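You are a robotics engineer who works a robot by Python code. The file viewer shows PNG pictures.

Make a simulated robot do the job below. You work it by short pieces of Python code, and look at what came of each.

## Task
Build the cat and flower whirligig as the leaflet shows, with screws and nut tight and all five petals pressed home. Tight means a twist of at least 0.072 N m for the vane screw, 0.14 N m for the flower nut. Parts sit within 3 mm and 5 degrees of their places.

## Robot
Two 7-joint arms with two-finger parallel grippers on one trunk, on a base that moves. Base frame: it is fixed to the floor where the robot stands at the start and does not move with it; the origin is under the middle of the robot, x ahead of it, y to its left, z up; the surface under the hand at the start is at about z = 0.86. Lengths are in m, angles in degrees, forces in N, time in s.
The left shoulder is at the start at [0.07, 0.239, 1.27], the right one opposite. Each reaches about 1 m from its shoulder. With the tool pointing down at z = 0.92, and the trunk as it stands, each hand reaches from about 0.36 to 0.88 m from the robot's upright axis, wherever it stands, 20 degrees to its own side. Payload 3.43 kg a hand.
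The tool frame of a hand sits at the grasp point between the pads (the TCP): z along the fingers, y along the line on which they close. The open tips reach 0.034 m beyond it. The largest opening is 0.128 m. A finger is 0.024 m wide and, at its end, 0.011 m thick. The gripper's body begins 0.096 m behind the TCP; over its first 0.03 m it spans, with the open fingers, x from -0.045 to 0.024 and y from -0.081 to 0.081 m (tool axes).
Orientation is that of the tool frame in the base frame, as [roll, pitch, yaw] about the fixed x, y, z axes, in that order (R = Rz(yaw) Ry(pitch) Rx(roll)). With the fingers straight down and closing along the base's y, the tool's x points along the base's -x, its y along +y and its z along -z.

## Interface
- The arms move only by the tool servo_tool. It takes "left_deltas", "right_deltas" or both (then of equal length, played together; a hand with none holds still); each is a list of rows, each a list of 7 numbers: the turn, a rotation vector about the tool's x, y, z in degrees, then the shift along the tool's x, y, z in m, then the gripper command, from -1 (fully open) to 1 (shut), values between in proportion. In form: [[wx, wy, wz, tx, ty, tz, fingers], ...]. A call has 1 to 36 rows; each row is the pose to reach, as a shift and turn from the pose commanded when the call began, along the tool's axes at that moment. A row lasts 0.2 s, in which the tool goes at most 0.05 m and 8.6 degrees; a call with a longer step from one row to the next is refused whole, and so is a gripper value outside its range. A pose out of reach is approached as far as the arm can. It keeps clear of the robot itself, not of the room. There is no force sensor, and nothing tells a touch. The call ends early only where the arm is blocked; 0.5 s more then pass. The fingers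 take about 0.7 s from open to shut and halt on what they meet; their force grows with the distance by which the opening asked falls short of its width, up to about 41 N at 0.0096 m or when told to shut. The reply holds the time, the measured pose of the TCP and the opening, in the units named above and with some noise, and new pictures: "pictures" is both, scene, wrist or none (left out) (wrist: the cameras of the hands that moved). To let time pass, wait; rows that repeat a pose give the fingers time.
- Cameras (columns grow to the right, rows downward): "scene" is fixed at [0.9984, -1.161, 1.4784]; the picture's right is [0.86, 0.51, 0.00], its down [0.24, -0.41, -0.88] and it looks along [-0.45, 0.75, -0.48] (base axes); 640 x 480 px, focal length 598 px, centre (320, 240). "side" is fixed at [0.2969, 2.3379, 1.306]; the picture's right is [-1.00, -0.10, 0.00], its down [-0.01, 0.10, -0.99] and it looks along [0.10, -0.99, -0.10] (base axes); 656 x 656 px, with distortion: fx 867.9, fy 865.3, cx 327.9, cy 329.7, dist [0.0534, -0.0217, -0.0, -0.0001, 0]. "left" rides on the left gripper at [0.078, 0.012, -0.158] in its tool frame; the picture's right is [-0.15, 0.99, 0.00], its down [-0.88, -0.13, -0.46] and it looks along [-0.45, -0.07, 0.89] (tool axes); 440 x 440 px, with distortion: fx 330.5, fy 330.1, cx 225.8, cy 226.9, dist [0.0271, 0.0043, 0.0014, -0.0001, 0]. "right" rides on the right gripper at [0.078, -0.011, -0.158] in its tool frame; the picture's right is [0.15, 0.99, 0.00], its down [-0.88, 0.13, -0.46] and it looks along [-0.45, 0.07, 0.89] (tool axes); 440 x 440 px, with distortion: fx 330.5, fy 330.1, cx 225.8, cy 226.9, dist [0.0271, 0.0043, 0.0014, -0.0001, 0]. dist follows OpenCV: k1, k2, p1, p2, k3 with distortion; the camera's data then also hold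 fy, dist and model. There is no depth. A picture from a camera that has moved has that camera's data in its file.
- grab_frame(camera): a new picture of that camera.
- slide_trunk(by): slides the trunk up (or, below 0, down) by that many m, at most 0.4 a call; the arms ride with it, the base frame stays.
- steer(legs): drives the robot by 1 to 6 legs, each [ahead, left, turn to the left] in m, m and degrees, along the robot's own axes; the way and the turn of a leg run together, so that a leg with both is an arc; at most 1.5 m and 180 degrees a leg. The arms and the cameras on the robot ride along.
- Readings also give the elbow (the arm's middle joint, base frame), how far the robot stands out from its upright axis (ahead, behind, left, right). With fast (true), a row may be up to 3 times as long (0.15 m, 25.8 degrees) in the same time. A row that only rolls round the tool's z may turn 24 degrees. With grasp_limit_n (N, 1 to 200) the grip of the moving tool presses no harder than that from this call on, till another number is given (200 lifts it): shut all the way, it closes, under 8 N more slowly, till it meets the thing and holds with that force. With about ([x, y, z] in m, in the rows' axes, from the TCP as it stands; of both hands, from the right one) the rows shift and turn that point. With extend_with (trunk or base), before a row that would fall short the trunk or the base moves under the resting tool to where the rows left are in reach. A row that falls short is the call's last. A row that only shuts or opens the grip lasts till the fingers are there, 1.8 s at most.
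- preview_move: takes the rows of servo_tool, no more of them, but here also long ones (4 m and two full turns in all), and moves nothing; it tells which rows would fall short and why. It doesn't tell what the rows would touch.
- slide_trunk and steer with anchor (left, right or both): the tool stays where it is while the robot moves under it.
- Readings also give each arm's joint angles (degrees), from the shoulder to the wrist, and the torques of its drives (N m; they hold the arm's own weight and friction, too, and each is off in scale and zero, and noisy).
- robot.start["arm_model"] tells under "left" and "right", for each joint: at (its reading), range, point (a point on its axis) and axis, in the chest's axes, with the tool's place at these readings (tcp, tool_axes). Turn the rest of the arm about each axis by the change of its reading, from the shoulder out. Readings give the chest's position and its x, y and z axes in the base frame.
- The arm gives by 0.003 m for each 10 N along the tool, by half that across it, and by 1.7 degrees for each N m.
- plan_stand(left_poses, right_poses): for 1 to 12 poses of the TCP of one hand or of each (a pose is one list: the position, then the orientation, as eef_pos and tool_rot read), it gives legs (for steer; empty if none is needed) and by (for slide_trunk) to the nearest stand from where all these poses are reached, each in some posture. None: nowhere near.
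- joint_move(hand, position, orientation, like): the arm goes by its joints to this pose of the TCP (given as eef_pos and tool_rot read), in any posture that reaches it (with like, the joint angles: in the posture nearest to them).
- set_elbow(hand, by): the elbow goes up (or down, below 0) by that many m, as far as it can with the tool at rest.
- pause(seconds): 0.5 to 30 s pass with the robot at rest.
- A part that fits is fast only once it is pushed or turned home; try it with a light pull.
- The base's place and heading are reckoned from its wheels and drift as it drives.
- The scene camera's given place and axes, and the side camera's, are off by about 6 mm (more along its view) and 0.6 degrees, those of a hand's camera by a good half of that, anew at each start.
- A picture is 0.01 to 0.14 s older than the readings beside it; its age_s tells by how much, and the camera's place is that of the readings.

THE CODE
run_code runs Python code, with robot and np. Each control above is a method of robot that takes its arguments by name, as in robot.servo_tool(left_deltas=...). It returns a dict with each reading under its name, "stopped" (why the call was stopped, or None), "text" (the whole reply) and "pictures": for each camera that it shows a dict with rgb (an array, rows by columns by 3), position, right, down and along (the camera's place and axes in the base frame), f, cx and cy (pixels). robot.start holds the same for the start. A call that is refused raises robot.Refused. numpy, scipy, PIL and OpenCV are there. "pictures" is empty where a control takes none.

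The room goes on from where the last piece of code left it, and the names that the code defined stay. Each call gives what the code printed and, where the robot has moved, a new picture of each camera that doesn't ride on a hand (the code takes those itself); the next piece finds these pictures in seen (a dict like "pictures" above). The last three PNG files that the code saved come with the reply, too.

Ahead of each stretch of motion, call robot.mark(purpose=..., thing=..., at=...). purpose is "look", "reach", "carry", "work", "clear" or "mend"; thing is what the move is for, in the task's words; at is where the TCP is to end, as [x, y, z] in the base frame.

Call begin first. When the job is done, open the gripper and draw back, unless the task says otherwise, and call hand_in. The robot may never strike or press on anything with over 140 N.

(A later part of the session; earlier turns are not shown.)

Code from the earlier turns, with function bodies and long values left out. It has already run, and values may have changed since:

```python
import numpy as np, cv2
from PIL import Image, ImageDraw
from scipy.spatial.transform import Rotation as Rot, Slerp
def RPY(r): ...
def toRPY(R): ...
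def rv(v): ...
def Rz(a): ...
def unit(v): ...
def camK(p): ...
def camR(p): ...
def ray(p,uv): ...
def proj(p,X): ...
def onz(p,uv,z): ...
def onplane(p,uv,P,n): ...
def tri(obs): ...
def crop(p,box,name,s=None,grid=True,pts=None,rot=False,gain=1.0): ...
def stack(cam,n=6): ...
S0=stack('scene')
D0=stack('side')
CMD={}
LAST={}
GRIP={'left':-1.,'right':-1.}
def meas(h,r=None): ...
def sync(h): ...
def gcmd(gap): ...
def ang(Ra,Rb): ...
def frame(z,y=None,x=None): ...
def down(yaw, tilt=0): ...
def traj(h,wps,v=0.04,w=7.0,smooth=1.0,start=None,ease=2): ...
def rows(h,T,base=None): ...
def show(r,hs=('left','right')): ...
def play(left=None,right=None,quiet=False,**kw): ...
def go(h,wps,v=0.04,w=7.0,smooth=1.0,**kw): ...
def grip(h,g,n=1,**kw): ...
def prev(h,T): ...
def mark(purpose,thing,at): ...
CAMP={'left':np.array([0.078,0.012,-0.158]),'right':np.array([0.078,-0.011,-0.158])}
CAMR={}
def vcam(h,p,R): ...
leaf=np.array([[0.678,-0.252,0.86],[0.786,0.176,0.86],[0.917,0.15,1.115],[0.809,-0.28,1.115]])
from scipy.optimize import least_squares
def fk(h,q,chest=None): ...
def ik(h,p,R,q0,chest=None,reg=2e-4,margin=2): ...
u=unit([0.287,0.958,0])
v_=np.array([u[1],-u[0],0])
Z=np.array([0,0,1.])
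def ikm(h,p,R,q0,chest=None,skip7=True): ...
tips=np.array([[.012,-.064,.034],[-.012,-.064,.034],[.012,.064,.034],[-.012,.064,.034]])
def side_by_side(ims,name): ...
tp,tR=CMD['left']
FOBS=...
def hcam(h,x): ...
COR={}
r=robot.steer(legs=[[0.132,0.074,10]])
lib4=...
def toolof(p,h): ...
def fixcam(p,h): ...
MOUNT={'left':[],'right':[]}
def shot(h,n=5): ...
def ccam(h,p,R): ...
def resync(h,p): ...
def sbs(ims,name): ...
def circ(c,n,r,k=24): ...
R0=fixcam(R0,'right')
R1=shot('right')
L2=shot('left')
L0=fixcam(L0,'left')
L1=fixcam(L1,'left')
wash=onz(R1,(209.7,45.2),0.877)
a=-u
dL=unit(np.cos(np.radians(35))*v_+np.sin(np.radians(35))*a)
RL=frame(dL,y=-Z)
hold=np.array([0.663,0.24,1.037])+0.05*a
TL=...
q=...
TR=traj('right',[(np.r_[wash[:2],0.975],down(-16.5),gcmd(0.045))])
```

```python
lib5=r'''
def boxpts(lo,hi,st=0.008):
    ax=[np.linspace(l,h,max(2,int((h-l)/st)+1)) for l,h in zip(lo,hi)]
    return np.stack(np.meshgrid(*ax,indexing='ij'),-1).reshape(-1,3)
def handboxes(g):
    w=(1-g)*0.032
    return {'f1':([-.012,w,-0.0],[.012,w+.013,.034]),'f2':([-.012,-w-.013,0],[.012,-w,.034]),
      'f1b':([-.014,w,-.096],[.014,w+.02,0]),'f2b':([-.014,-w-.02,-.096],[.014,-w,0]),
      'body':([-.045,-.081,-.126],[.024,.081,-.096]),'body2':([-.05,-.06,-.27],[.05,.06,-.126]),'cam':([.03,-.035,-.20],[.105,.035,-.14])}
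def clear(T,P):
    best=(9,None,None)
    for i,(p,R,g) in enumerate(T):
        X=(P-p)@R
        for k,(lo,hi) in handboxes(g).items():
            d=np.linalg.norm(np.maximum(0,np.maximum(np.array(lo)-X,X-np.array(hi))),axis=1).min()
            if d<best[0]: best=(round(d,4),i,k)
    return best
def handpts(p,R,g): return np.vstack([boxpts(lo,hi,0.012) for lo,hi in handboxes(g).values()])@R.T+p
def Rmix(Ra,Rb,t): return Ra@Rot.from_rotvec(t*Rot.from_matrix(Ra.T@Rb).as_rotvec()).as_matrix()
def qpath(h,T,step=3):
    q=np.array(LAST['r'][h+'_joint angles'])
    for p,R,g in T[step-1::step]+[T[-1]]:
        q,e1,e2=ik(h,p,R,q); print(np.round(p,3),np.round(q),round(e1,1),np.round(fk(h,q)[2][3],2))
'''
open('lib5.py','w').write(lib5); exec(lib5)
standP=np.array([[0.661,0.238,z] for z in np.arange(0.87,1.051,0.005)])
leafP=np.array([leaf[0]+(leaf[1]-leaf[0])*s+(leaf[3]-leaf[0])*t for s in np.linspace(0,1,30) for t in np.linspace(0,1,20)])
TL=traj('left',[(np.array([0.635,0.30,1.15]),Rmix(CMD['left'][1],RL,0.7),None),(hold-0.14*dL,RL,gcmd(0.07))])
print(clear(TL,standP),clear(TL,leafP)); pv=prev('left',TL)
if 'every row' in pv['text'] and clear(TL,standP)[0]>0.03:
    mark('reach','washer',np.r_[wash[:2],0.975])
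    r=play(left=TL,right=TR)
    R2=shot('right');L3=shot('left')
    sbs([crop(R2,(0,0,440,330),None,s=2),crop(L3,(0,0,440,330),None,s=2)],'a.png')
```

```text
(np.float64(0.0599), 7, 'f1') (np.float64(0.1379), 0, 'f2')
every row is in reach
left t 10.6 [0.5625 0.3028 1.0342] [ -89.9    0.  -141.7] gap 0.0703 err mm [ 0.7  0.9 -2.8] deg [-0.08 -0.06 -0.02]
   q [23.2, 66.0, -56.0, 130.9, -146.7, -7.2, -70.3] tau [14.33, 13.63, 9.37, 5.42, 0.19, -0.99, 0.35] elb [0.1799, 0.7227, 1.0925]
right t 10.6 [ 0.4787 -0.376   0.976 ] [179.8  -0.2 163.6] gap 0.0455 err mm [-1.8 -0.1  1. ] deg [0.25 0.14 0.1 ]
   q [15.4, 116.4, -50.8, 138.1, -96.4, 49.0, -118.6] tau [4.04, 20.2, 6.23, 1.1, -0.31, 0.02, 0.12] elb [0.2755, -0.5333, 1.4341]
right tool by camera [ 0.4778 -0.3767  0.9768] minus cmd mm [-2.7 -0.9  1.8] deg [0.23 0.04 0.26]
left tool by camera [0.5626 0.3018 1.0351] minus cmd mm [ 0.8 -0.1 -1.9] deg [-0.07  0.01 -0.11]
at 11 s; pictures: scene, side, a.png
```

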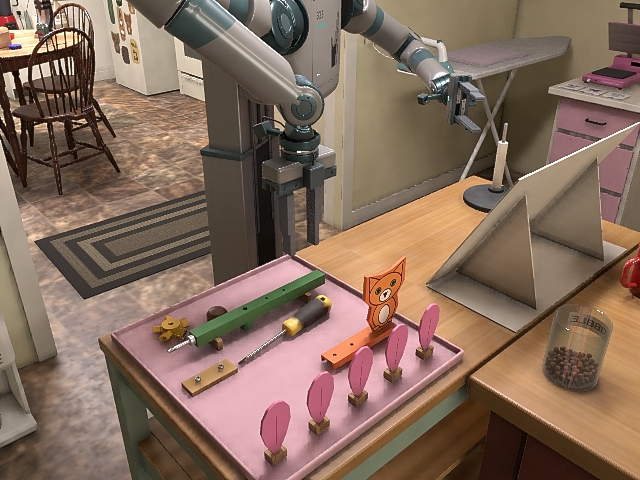

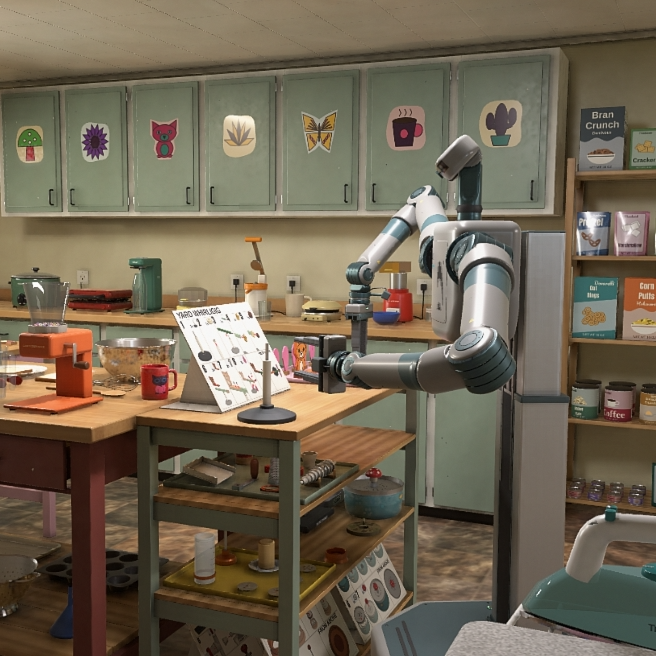

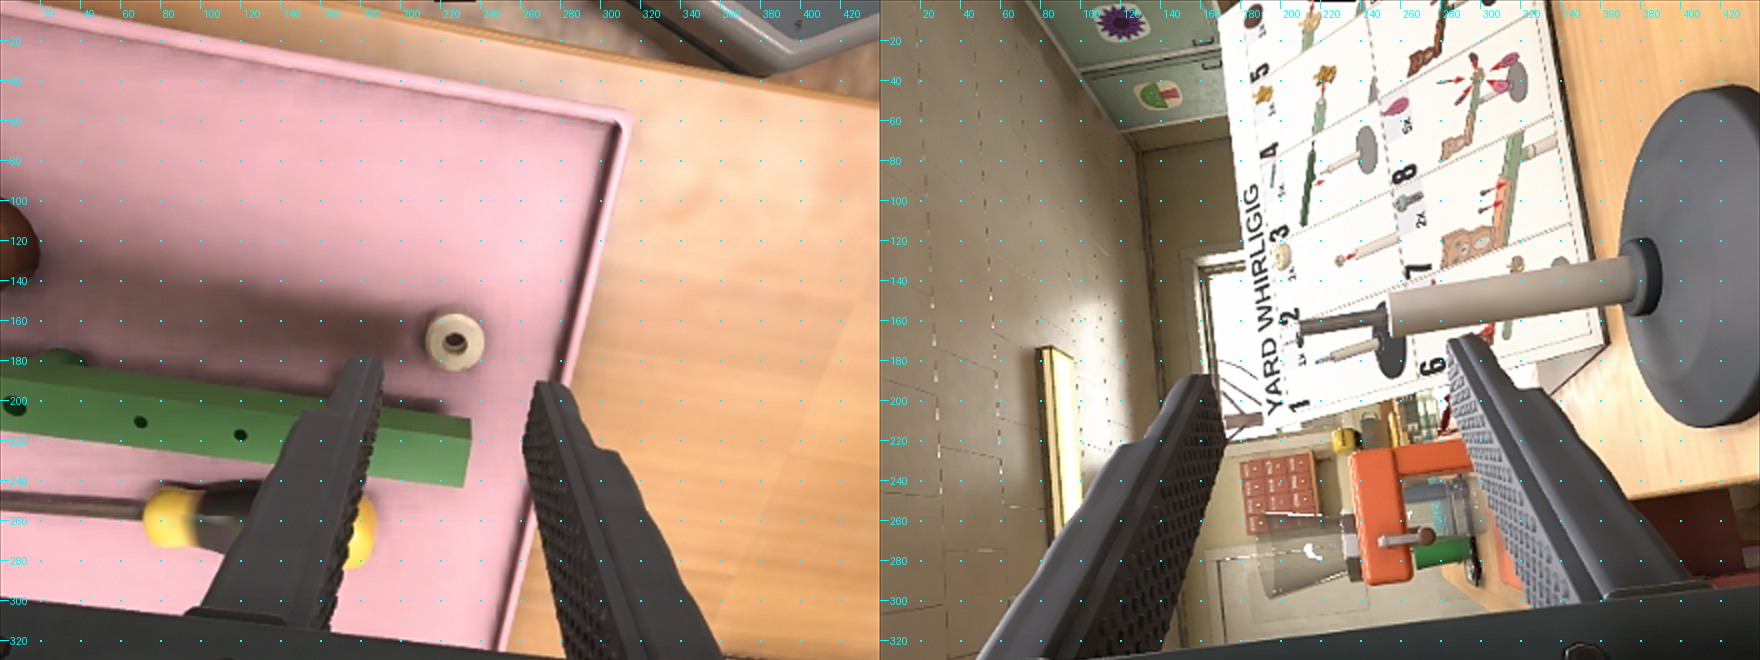

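```python
resync('right',R2);resync('left',L3)
sbs([crop(R2,(200,145,255,200),None,s=14),crop(R1,(190,25,230,65),None,s=18)],'a.png')
crop(L3,(195,135,275,185),'b.png',s=16)
crop(R2,(0,165,250,255),'c.png',s=6)
```

```text
at 11 s; pictures: a.png, b.png, c.png
```

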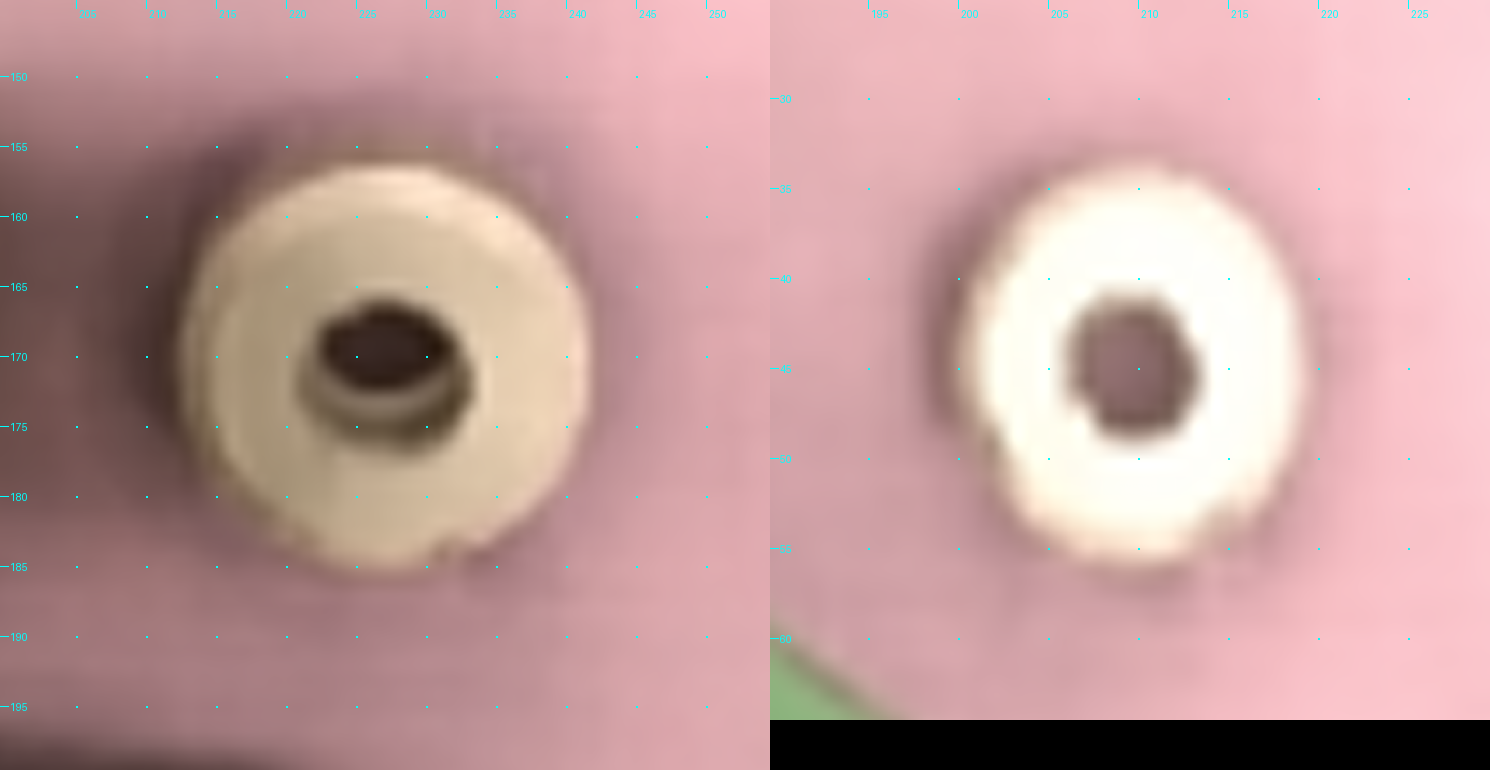

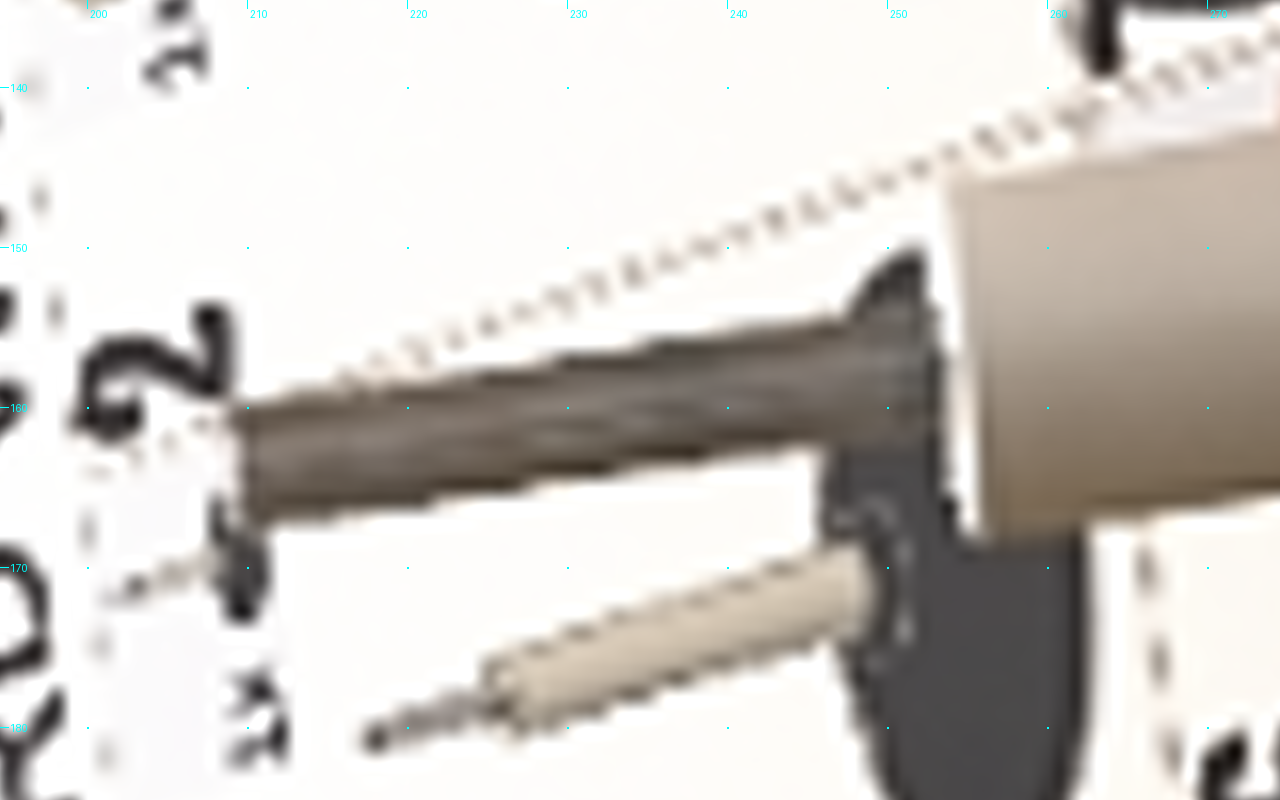

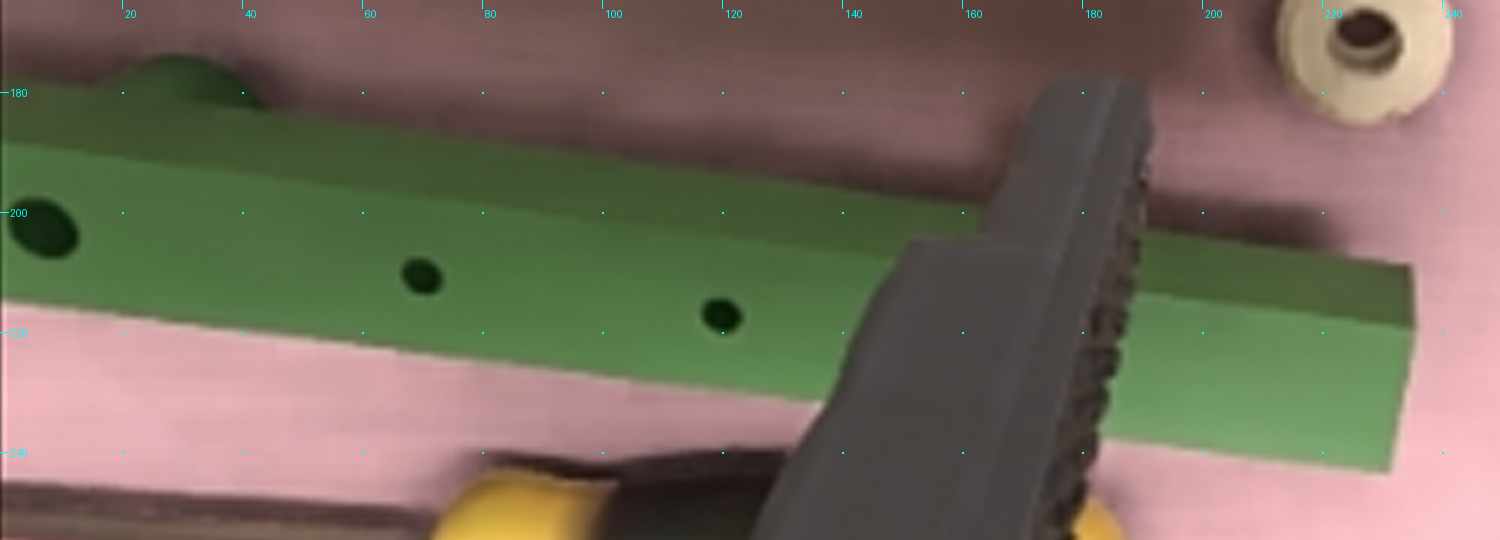

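```python
def blob(p,uv,r=6,dark=True,ch=None):
    im=p['rgb'].astype(float); g=im.mean(2) if ch is None else im[...,ch]
    c=np.array(uv,float)
    for it in range(3):
        yy,xx=np.mgrid[0:g.shape[0],0:g.shape[1]]; d=np.hypot(xx-c[0],yy-c[1]); m=d<=r
        bg=np.median(g[(d>r-1)&(d<=r+1)]); w=(bg-g) if dark else (g-bg); mx=w[m].max(); w=np.clip((w/mx-0.2)/0.6,0,1)*m
        c=np.array([(w*xx).sum(),(w*yy).sum()])/w.sum()
    return c,2*np.sqrt(w.sum()/np.pi)
PICS=dict(S0=S0,D0=D0,R0=R0,R1=R1,R2=R2,L0=L0,L1=L1,L2=L2,L3=L3)
OBS={}
def ob(n,k,uv,r=None):
    if r: uv,d=blob(PICS[k],uv,r); print(n,k,np.round(uv,2),round(d,1))
    OBS.setdefault(n,{})[k]=np.array(uv,float)
ob('washer','R0',(280,207.6),4);ob('washer','R1',(209.7,45.2),6);ob('washer','R2',(227.05,171.6))
ob('bp','S0',(244.6,308),4);ob('bp','R0',(175.2,196.2),4.5);ob('bp','R2',(6.9,202.6))
ob('b1','S0',(266.2,297.7),3);ob('b1','R0',(203.2,207.8),3.5);ob('b1','R1',(106.3,11),4);ob('b1','R2',(70,210.5),6)
ob('b2','S0',(283.2,289.6),3);ob('b2','R0',(225.7,217),3.5);ob('b2','R1',(135.7,32.2),4);ob('b2','R2',(120,217),6)
ob('v1','S0',(334.3,354.2),3.5);ob('v1','R0',(167.8,280.8),3.5);ob('v1','R1',(60.7,129),4)
ob('v2','S0',(351.2,343.8),3.5);ob('v2','R0',(187.5,288),3.5);ob('v2','R1',(86,144.5),4)
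ob('hub','S0',(170.5,323),4);ob('hub','R0',(128.6,118),5)
ob('be','R0',(279.5,231.7));ob('be','R2',(235.6,219.1));ob('be','S0',(316,269.3));ob('be','R1',(204.2,71.3))
ob('be2','R0',(273.3,243.3));ob('be2','R2',(231.3,243.2));ob('be2','S0',(324.4,273.8))
ob('pin','L3',(209.8,163.6));ob('pin','S0',(505.5,123.2));ob('pin','D0',(266.3,343))
ob('post','L3',(254.2,157));ob('post','S0',(503,142.3));ob('post','D0',(266.6,360.3))
PRE={'R0','L0','L1'}
def movecam(p,x,c=None):
    c=np.array(p['position']) if c is None else c; Q=rv(x[3:6]); q=dict(p)
    q['position']=c+Q@(p['position']-c)+x[:3]/1000
    for k in ['right','down','along']: q[k]=Q@p[k]
    return q
FIXC={'S':np.zeros(6),'D':np.zeros(6)}
def BA(verbose=True):
    names=[n for n in OBS if len(OBS[n])>=2]; X0=np.array([tri([(PICS[k],uv) for k,uv in OBS[n].items()])[0] for n in names])
    hk=[k for k in PICS if k[0] in 'RL' and any(k in OBS[n] for n in names)]
    def cams(x):
        COR['right']=x[0:6];COR['left']=x[6:12]; C={}
        for k,p in PICS.items():
            if k[0]=='S': C[k]=movecam(p,x[12:18])
            elif k[0]=='D': C[k]=movecam(p,x[18:24])
            elif k in hk:
                q=fixcam(p,'right' if k[0]=='R' else 'left')
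                if k in PRE: q=movecam(q,np.r_[x[24:26],0,0,0,x[26]],np.zeros(3))
                i=hk.index(k); q['position']=q['position']+x[28+3*i:31+3*i]/1000
                C[k]=q
        return C
    n0=28+3*len(hk)
    def f(x,sep=False):
        C=cams(x); X=x[n0:].reshape(-1,3)/1000; res=[]
        for n,P in zip(names,X):
            for k,uv in OBS[n].items():
                e=proj(C[k],P)[0]-uv; res.append(e/0.3)
                if sep and verbose and np.abs(e).max()>0.6: print('  res',n,k,np.round(e,2))
        for h,xx in (('right',x[0:6]),('left',x[6:12])):
            t=tips.copy(); t[:,0]*=x[27]; res.append((proj(hcam(h,xx),t)-FOBS[h]).ravel()/0.3); res+= [xx[:3]/2.5,xx[3:6]/0.3]
        res+=[x[12:15]/6,x[15:18]/.6,x[18:21]/6,x[21:24]/.6,x[24:26]/4,[x[26]/.5],[(x[27]-.95)/.05],x[28:n0]/0.3]
        return np.concatenate(res)
    x0=np.r_[COR['right'],COR['left'],FIXC['S'],FIXC['D'],0,0,0,.95,np.zeros(3*len(hk)),X0.ravel()*1000]
    s=least_squares(f,x0,loss='soft_l1',f_scale=2,max_nfev=25); x=s.x; f(x,True)
    FIXC['S']=x[12:18];FIXC['D']=x[18:24]; FIXC['odo']=x[24:27]
    print('right',x[:6],'\nleft',x[6:12],'\nS',x[12:18],'\nD',x[18:24],'\nodo',x[24:28])
    return dict(zip(names,x[n0:].reshape(-1,3)/1000)),cams(x)
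PT,CC=BA()
for k,v in PT.items(): print(k,v)
```

```text
washer R0 [280.   207.86] 5.1
washer R1 [209.69  45.01] 7.5
bp S0 [244.72 308.24] 3.6
bp R0 [175.17 196.12] 5.0
b1 S0 [266.14 297.8 ] 2.0
b1 R0 [203.3  207.89] 3.0
b1 R1 [105.98   9.83] 4.7
b1 R2 [ 69.9  210.61] 6.2
b2 S0 [283.24 289.49] 2.3
b2 R0 [225.77 217.12] 2.9
b2 R1 [135.41  31.94] 4.5
b2 R2 [119.82 217.08] 6.0
v1 S0 [334.19 354.37] 2.6
v1 R0 [167.8  280.92] 2.7
v1 R1 [ 60.42 128.68] 3.7
v2 S0 [351.25 343.9 ] 2.8
v2 R0 [187.47 288.13] 2.5
v2 R1 [ 85.44 144.47] 3.6
hub S0 [170.53 323.28] 3.2
hub R0 [128.6  118.16] 5.2
right [ 0.3289 -1.359   2.8185  0.1053  0.0465 -0.1582] 
left [-3.8804 -1.2908  4.6883 -0.1731  0.012   0.1197] 
S [-5.6977 -8.674  -5.7242 -0.1862 -0.1651 -0.096 ] 
D [ 0.609   0.017   0.7086 -0.2373 -0.2705  0.2362] 
odo [-0.8389  2.0974 -0.2399  0.9485]
washer [ 0.4801 -0.3763  0.8747]
bp [ 0.4729 -0.5396  0.9031]
b1 [ 0.4854 -0.4966  0.903 ]
b2 [ 0.4958 -0.4611  0.9031]
v1 [ 0.6437 -0.5423  0.8808]
v2 [ 0.6544 -0.5067  0.881 ]
hub [ 0.3759 -0.6134  0.8826]
be [ 0.5098 -0.3738  0.9021]
be2 [ 0.5306 -0.3798  0.9025]
pin [0.6788 0.1803 1.0535]
post [0.6795 0.1798 1.009 ]
at 11 s; pictures: none, as the robot has not moved
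```

```python
# corners in L1 from the rotated x3 picture
def unrot(X,Y,box,s): return (box[2]-1-(X-(s-1)/2)/s, box[3]-1-(Y-(s-1)/2)/s)
bx=(0,0,440,320)
print(unrot(222,918,bx,3),unrot(247,212,bx,3),unrot(1316,905,bx,3))
bl,e=tri([(CC['L3'],(362.5,171.5)),(fixcam(L1,'left'),unrot(222,918,bx,3))]);print('bl',bl,e)
tl,e=tri([(CC['L3'],(191.5,213)),(fixcam(L2,'left'),(174.5,255)),(fixcam(L1,'left'),unrot(247,212,bx,3))]);print('tl',tl,e)
br,e=tri([(CC['R1'],(244.5,204.5)),(CC['R0'],(317,307)),(fixcam(L0,'left'),(108,150))]);print('br',br,e)
leaf=np.array([br,bl,tl,br+tl-bl]); print(leaf)
leafP=np.array([leaf[0]+(leaf[1]-leaf[0])*s+(leaf[3]-leaf[0])*t for s in np.linspace(0,1,40) for t in np.linspace(0,1,25)])
c=np.r_[PT['post'][:2],0.868]
sbs([crop(L0,(330,0,440,200),None,s=4,pts=proj(fixcam(L0,'left'),circ(c,Z,0.07,40))),crop(L3,(330,20,440,220),None,s=4,pts=proj(CC['L3'],circ(c,Z,0.07,40)))],'a.png')
for z in [0.93,1.0,1.04,1.1]:
    m=np.abs(leafP[:,2]-z)<0.008; print(z,np.linalg.norm(leafP[m,:2]-c[:2],axis=1).min())
crop(R2,(180,130,280,210),'b.png',s=8,pts=proj(CC['R2'],np.vstack([circ(PT['washer'],Z,0.011),circ(PT['washer']-[0,0,.008],Z,0.011)])))
```

```text
(365.3333333333333, 13.333333333333314) (357.0, 248.66666666666669) (0.6666666666666856, 17.666666666666686)
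bl [0.7987 0.1429 0.8658] [[-0.7, 0.7], [-0.5, -0.9]]
tl [0.9346 0.0996 1.1249] [[-1.3, 2.0], [-2.9, -1.2], [-0.2, -0.8]]
br [ 0.6799 -0.2564  0.858 ] [[-0.3, 0.5], [0.2, -0.3], [-0.1, -0.2]]
[[ 0.6799 -0.2564  0.858 ]
 [ 0.7987  0.1429  0.8658]
 [ 0.9346  0.0996  1.1249]
 [ 0.8158 -0.2997  1.1171]]
0.93 0.16041457174364768
1.0 0.1960752463341869
1.04 0.21984913773332845
1.1 0.2495665803240846
at 11 s; pictures: a.png, b.png
```

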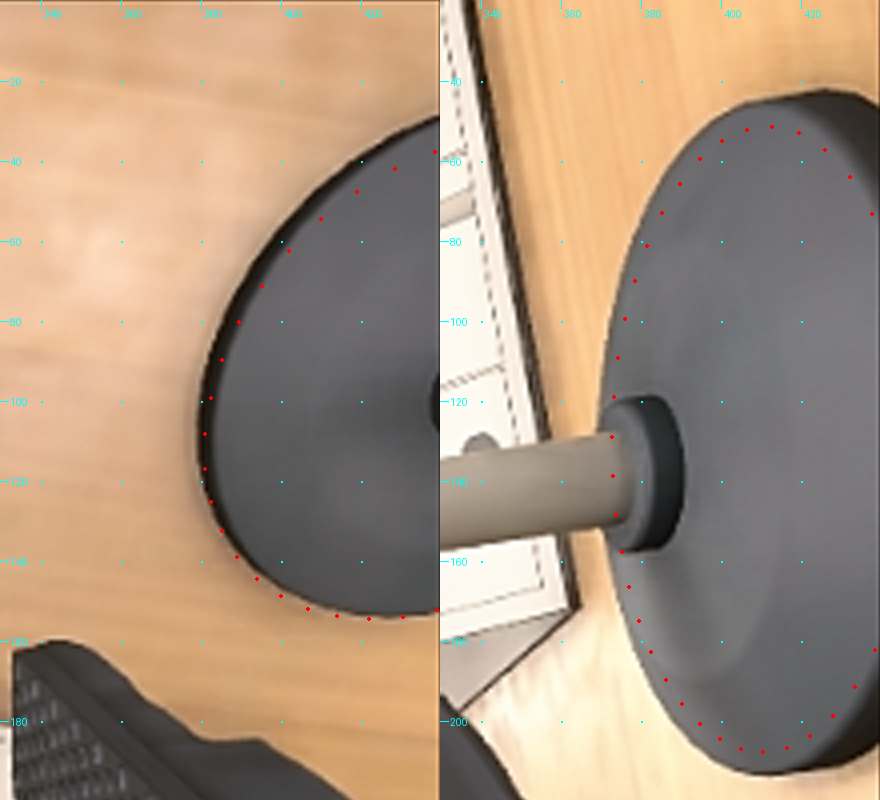

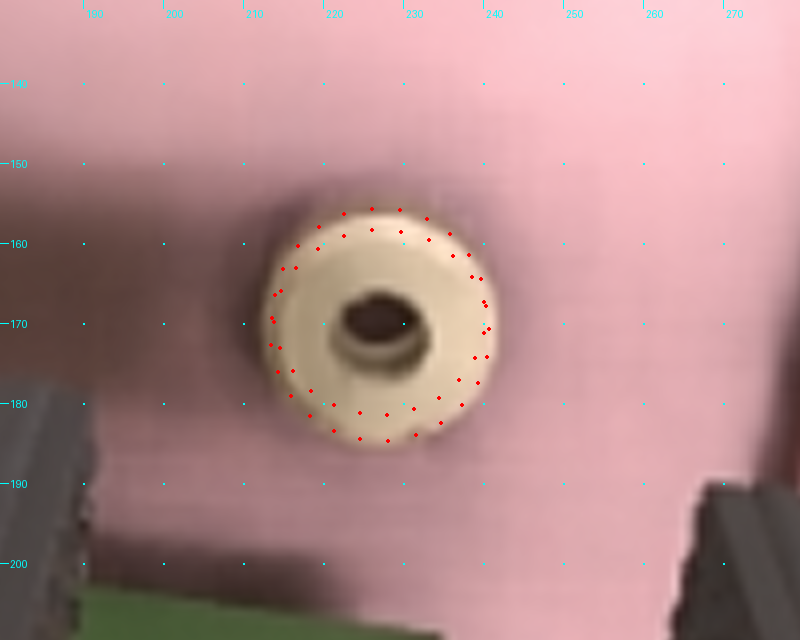

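```python
pw=np.r_[PT['washer'][:2],0.902]
mark('reach','washer',pw)
r=go('right',[(pw+[0,0,0.03],down(-16.5),gcmd(0.04)),(pw,None,None,0.5)],v=0.03,smooth=0.7)
R3=shot('right');PICS['R3']=R3
crop(R3,(150,130,300,260),'a.png',s=7,pts=proj(R3,circ(PT['washer'],Z,0.0118)))
```

```text
right t 12.3 [ 0.4825 -0.376   0.9   ] [-179.6    0.1  163.1] gap 0.0406 err mm [ 2.4  0.3 -2. ] deg [-0.41  0.02 -0.4 ]
   q [11.6, 106.2, -54.2, 134.7, -110.5, 49.6, -110.3] tau [3.88, 21.11, 5.56, 2.49, -0.26, 0.13, 0.14] elb [0.3053, -0.5496, 1.3636]
right tool by camera [ 0.4813 -0.3761  0.9011] minus cmd mm [ 1.2  0.2 -0.9] deg [-0.46  0.   -0.3 ]
at 12 s; pictures: scene, side, a.png
```

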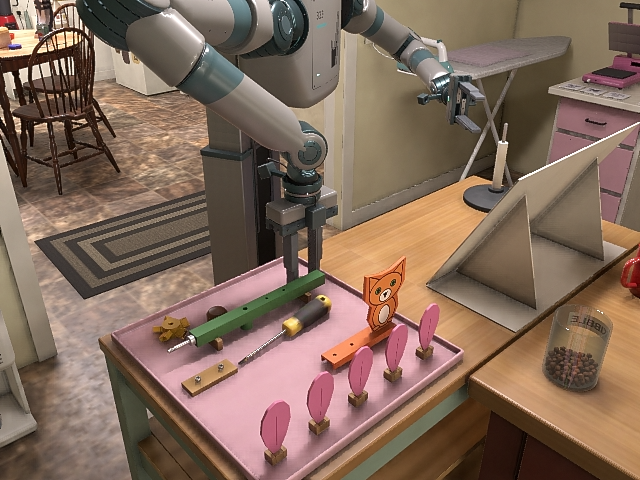

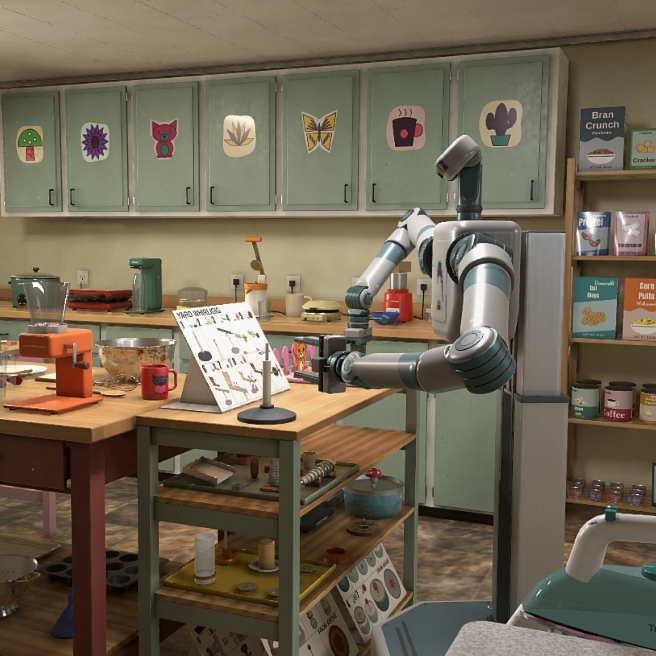

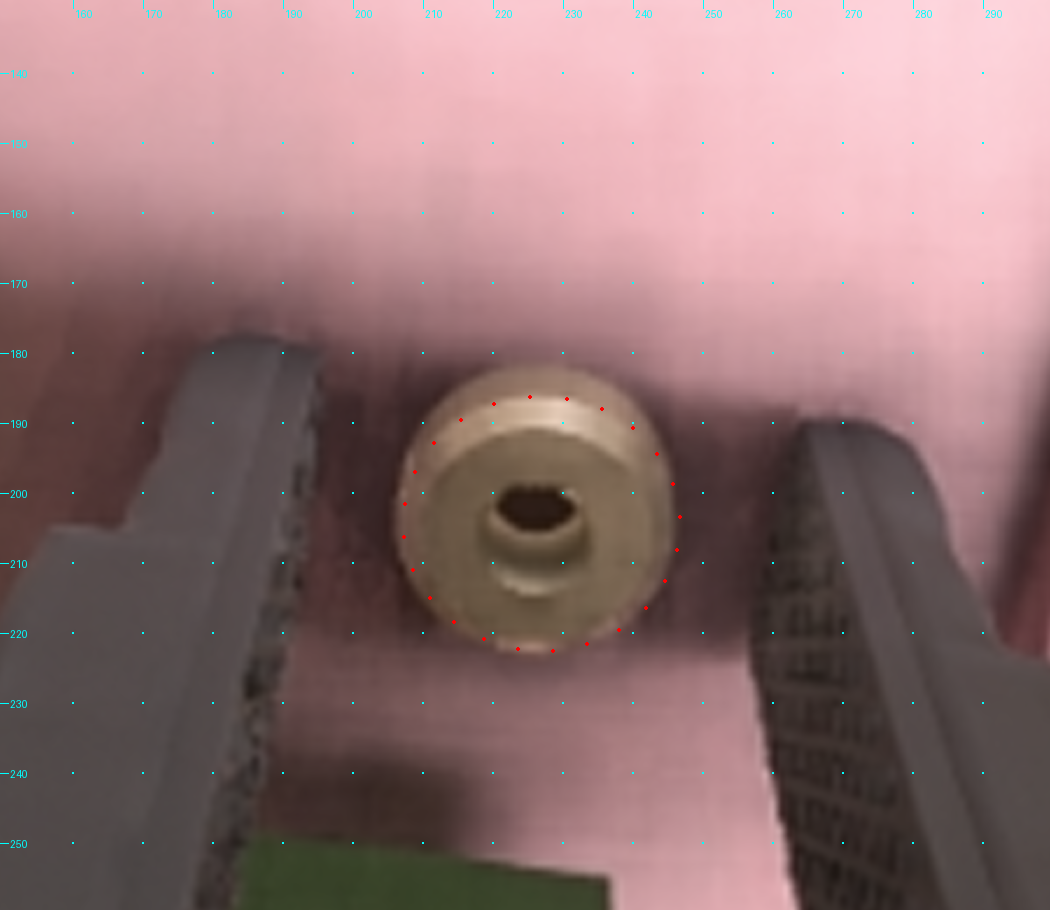

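```python
r=grip('right',1,grasp_limit_n=15)
R4=shot('right')
CMD['right']=(CMD['right'][0]+np.array([0.0006,0.0001,-0.0004]),rv([-.3,0,-.2])@CMD['right'][1])
pp=np.r_[PT['pin'][:2],1.122]
T=traj('right',[(pw+[0.005,0.01,0.08],None,None),(np.array([0.62,0.02,1.135]),down(12),None),(pp,down(20),None,0.8)],v=0.043,smooth=1.3)
print(len(T),clear(T,leafP),clear(T,handpts(*CMD['left'],GRIP['left'])))
pv=prev('right',T)
if 'every row' in pv['text'] and 0.018<r['right_finger_gap']<0.026:
    mark('carry','washer',pp)
    r=play(right=T)
    R5=shot('right');L4=shot('left');S1=stack('scene');D1=stack('side')
    sbs([crop(R4,(170,150,290,250),None,s=6),crop(R5,(170,130,290,250),None,s=6)],'a.png')
    crop(L4,(120,110,280,210),'b.png',s=8)
```

```text
right t 14.4 [ 0.483  -0.3757  0.9003] [-179.8    0.1  163.2] gap 0.0219 err mm [ 2.9  0.6 -1.7] deg [-0.22 -0.04 -0.3 ]
   q [11.6, 106.3, -54.1, 134.6, -110.0, 49.5, -110.6] tau [4.95, 21.18, 6.7, 2.52, -0.17, 0.09, 0.07] elb [0.3053, -0.5496, 1.3636]
right tool by camera [ 0.4802 -0.3756  0.9006] minus cmd mm [ 0.1  0.7 -1.4] deg [-0.3   0.01 -0.24]
21 (np.float64(0.1886), 0, 'body') (np.float64(0.1167), 20, 'f1b')
every row is in reach
right t 20.7 [0.6809 0.1795 1.1232] [-179.9    0.1 -160.1] gap 0.0215 err mm [ 2.1 -0.8  1.2] deg [-0.06 -0.13 -0.1 ]
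   q [95.2, 16.6, -82.9, 98.7, -84.1, 97.5, -107.2] tau [26.57, 0.44, 10.35, -0.73, -0.15, 0.04, 0.02] elb [0.6581, -0.1617, 1.3145]
right tool by camera [0.681  0.1782 1.1222] minus cmd mm [ 2.2 -2.2  0.2] deg [ 0.02 -0.12 -0.08]
left tool by camera [0.5612 0.3052 1.0354] minus cmd mm [-1.4  3.4  0.4] deg [-0.15 -0.03 -0.08]
at 21 s; pictures: scene, side, a.png, b.png
```

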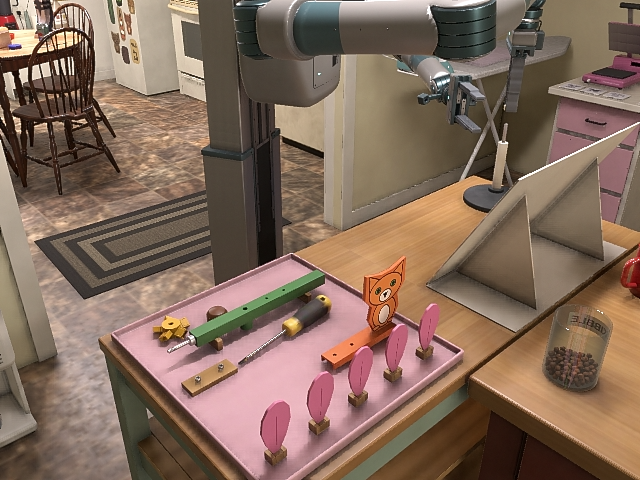

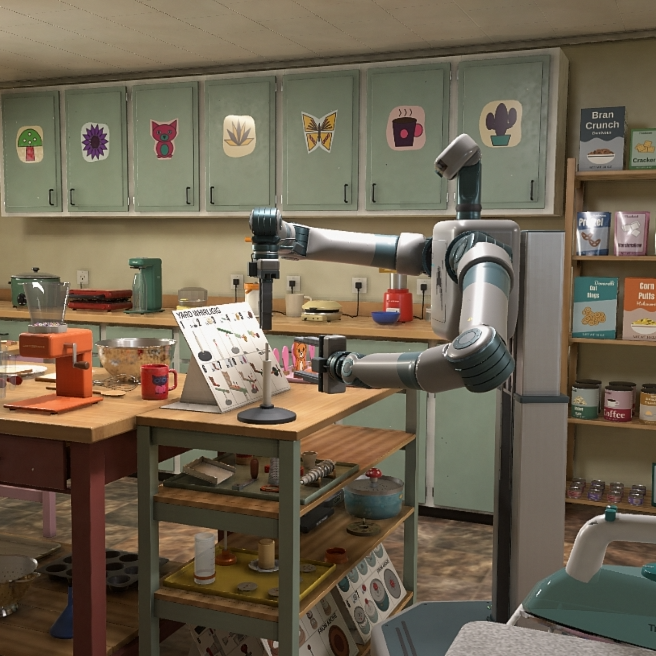

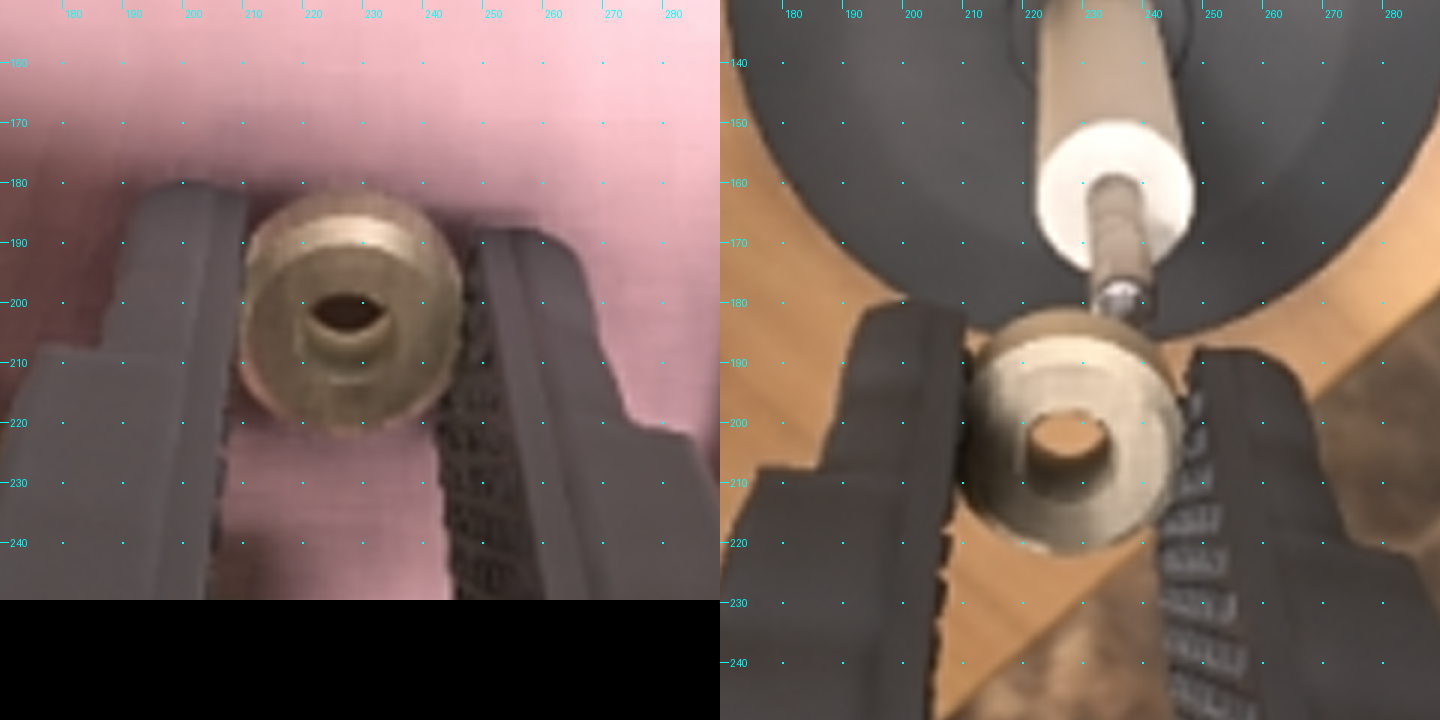

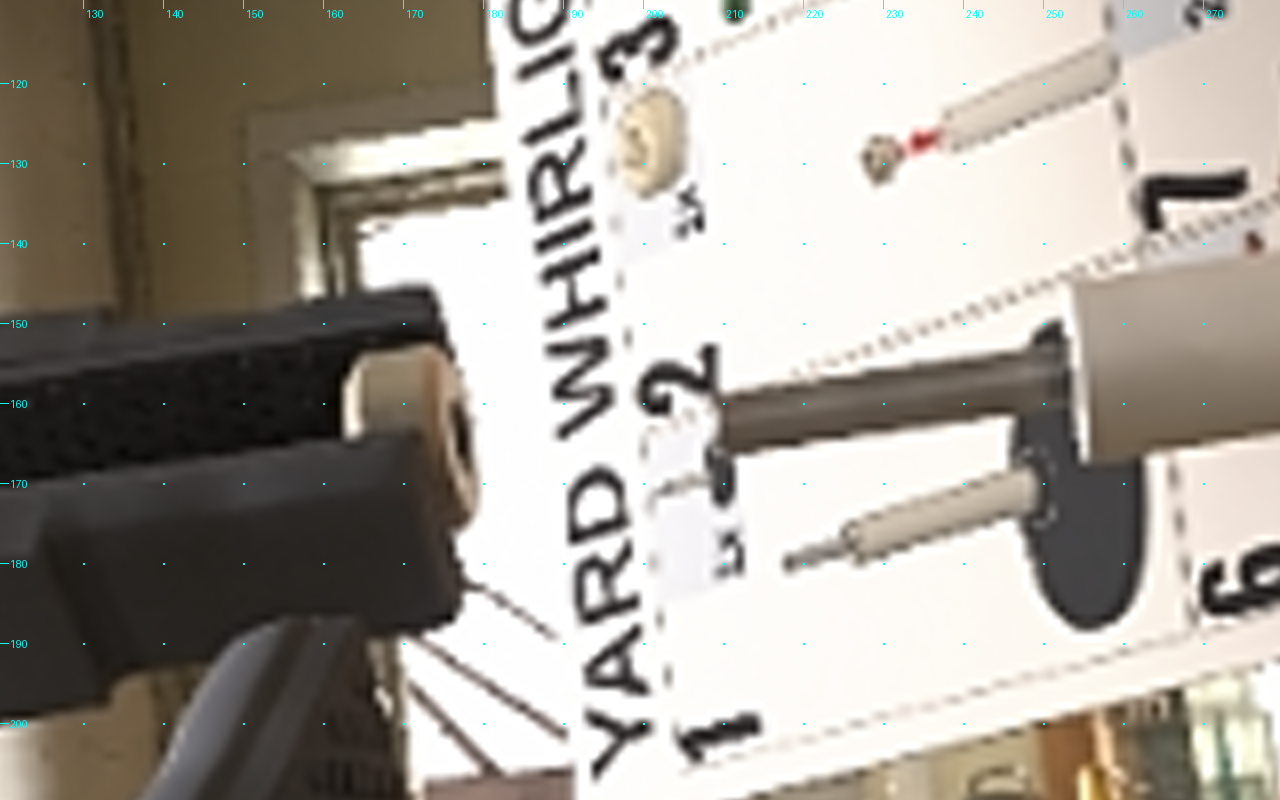

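```python
def shift(pa,pb,box):
    x0,y0,x1,y1=box; A=pa['rgb'][y0:y1,x0:x1].mean(2).astype(np.float32);B=pb['rgb'][y0:y1,x0:x1].mean(2).astype(np.float32)
    M=np.eye(2,3,dtype=np.float32); cc,M=cv2.findTransformECC(A,B,M,cv2.MOTION_TRANSLATION,(3,100,1e-6),None,3); return M[:,2],cc
print('R3->R4',shift(R3,R4,(10,220,90,290)),proj(R4,PT['b2'])-proj(R3,PT['b2']))
print('R3->R4 tray corner',shift(R3,R4,(300,20,400,120)))
print('L3->L4',shift(L3,L4,(340,100,420,180)),proj(L4,np.r_[PT['post'][:2],0.88])-proj(L3,np.r_[PT['post'][:2],0.88]))
print('L3->L4 far',shift(L3,L4,(90,0,170,60)))
sbs([crop(R5,(205,140,260,230),None,s=12),crop(L4,(155,140,220,190),None,s=12)],'a.png')
```

```text
R3->R4 (array([-0.6619, -0.3759], dtype=float32), 0.9884036717375068) [[-0.8625  2.3951]]
R3->R4 tray corner (array([-0.9361, -0.6866], dtype=float32), 0.9984595032659946)
L3->L4 (array([-0.1475, -0.8445], dtype=float32), 0.9258043228079547) [[-0.8592 -1.1447]]
L3->L4 far (array([ 0.4525, -0.2013], dtype=float32), 0.9504591881801538)
at 21 s; pictures: a.png
```

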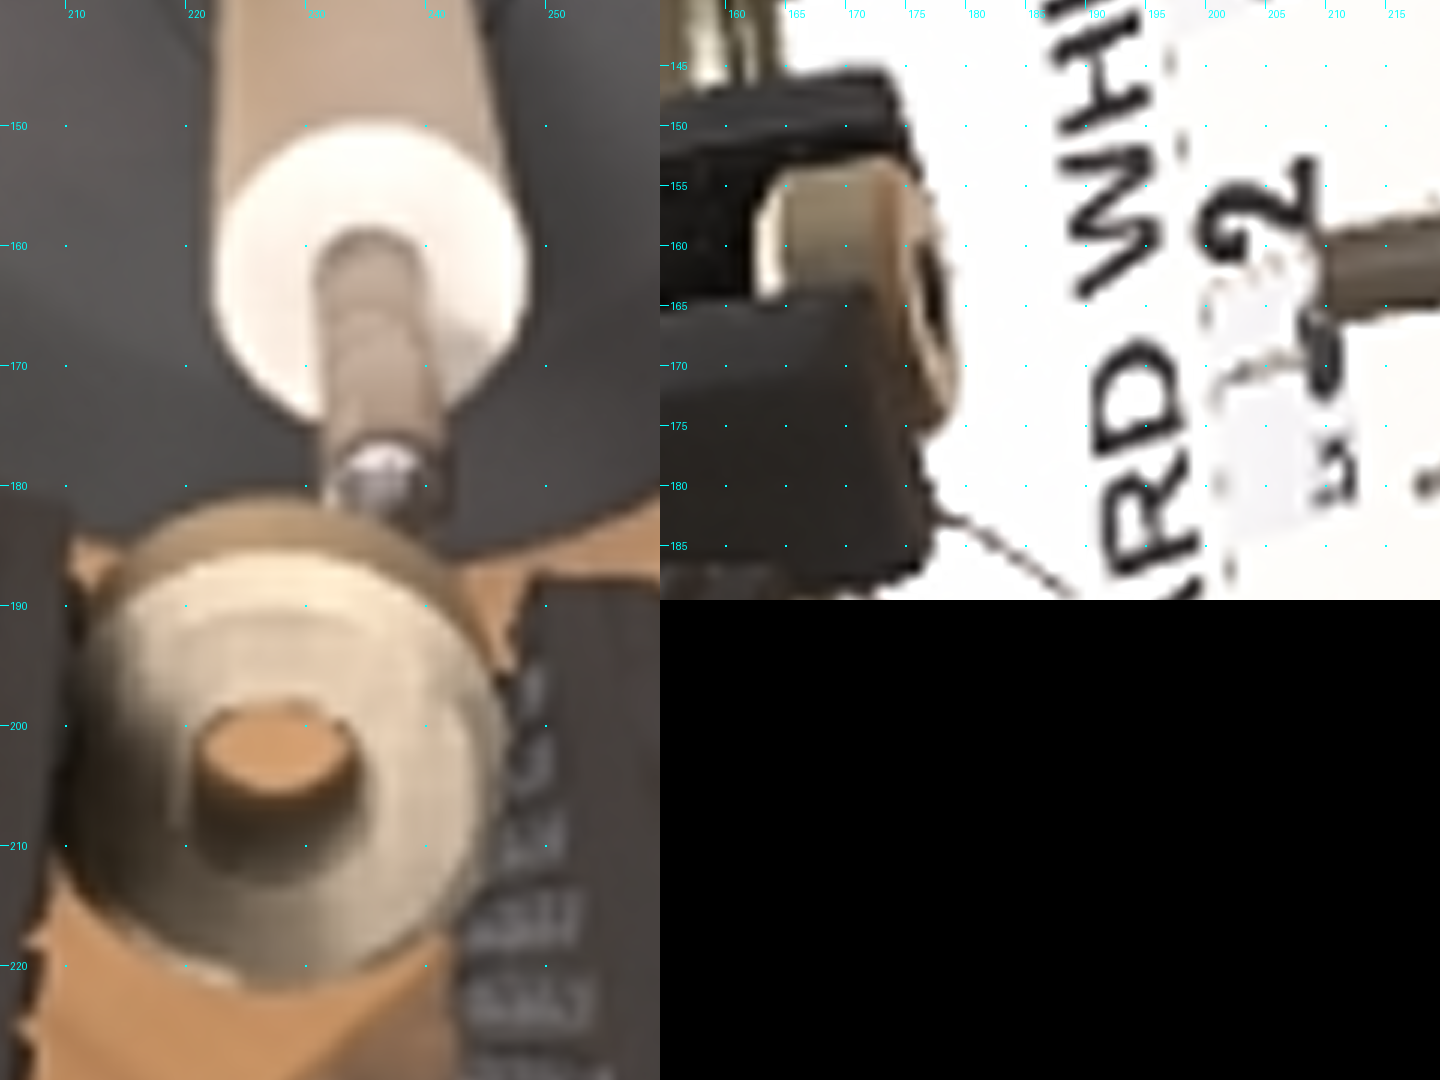

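```python
def fitpts(obs,x0):
    """obs: list of (pic,uv,offset); one unknown point"""
    s=least_squares(lambda x:np.concatenate([proj(p,x+np.array(o))[0]-uv for p,uv,o in obs]),x0); return s.x,np.round(s.fun,2)
pinw,e=fitpts([(R5,(236.4,179.8),[0,0,0]),(L4,(209.5,162.5),[0,0,0]),(R5,(235.4,162.2),[0,0,-.0445]),(L4,(254,156),[0,0,-.0445])],PT['pin']);print(pinw,e)
wb,e=fitpts([(R5,(227.6,201.8),[0,0,0.0055]),(L4,(176.6,164.3),[0,0,0])],PT['pin']+[0,0,.03]);print(wb,e)
print('washer bottom in tool',R5['tR'].T@(wb-R5['tp']))
d=pinw-wb;print(d)
p1=CMD['right'][0]+d+[0,0,0.004]
mark('carry','washer',p1)
r=go('right',[(p1,None,None)],v=0.012,smooth=0.5)
R6=shot('right');L5=shot('left')
sbs([crop(R6,(200,150,260,230),None,s=12),crop(L5,(180,140,240,190),None,s=12)],'a.png')
```

```text
[0.6758 0.183  1.0544] [ 0.31  0.32 -0.09 -0.24 -0.17  0.09  0.19 -0.33]
[0.679  0.1773 1.0881] [ 0.01  0.02  0.01 -0.03]
washer bottom in tool [ 0.0023 -0.0001  0.034 ]
[-0.0032  0.0057 -0.0338]
right t 22.0 [0.6772 0.186  1.0942] [-179.9    0.  -160.2] gap 0.0215 err mm [ 1.5 -0.1  2. ] deg [-0.09 -0.03 -0.2 ]
   q [92.8, 16.0, -84.4, 99.4, -86.6, 95.7, -106.3] tau [27.03, -0.97, 10.84, 0.51, -0.32, -0.05, 0.13] elb [0.6609, -0.152, 1.2969]
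right tool by camera [0.6773 0.1852 1.0924] minus cmd mm [ 1.7 -0.9  0.1] deg [ 0.01 -0.14 -0.12]
left tool by camera [0.5612 0.3052 1.0354] minus cmd mm [-1.4  3.4  0.4] deg [-0.15 -0.03 -0.08]
at 22 s; pictures: scene, side, a.png
```

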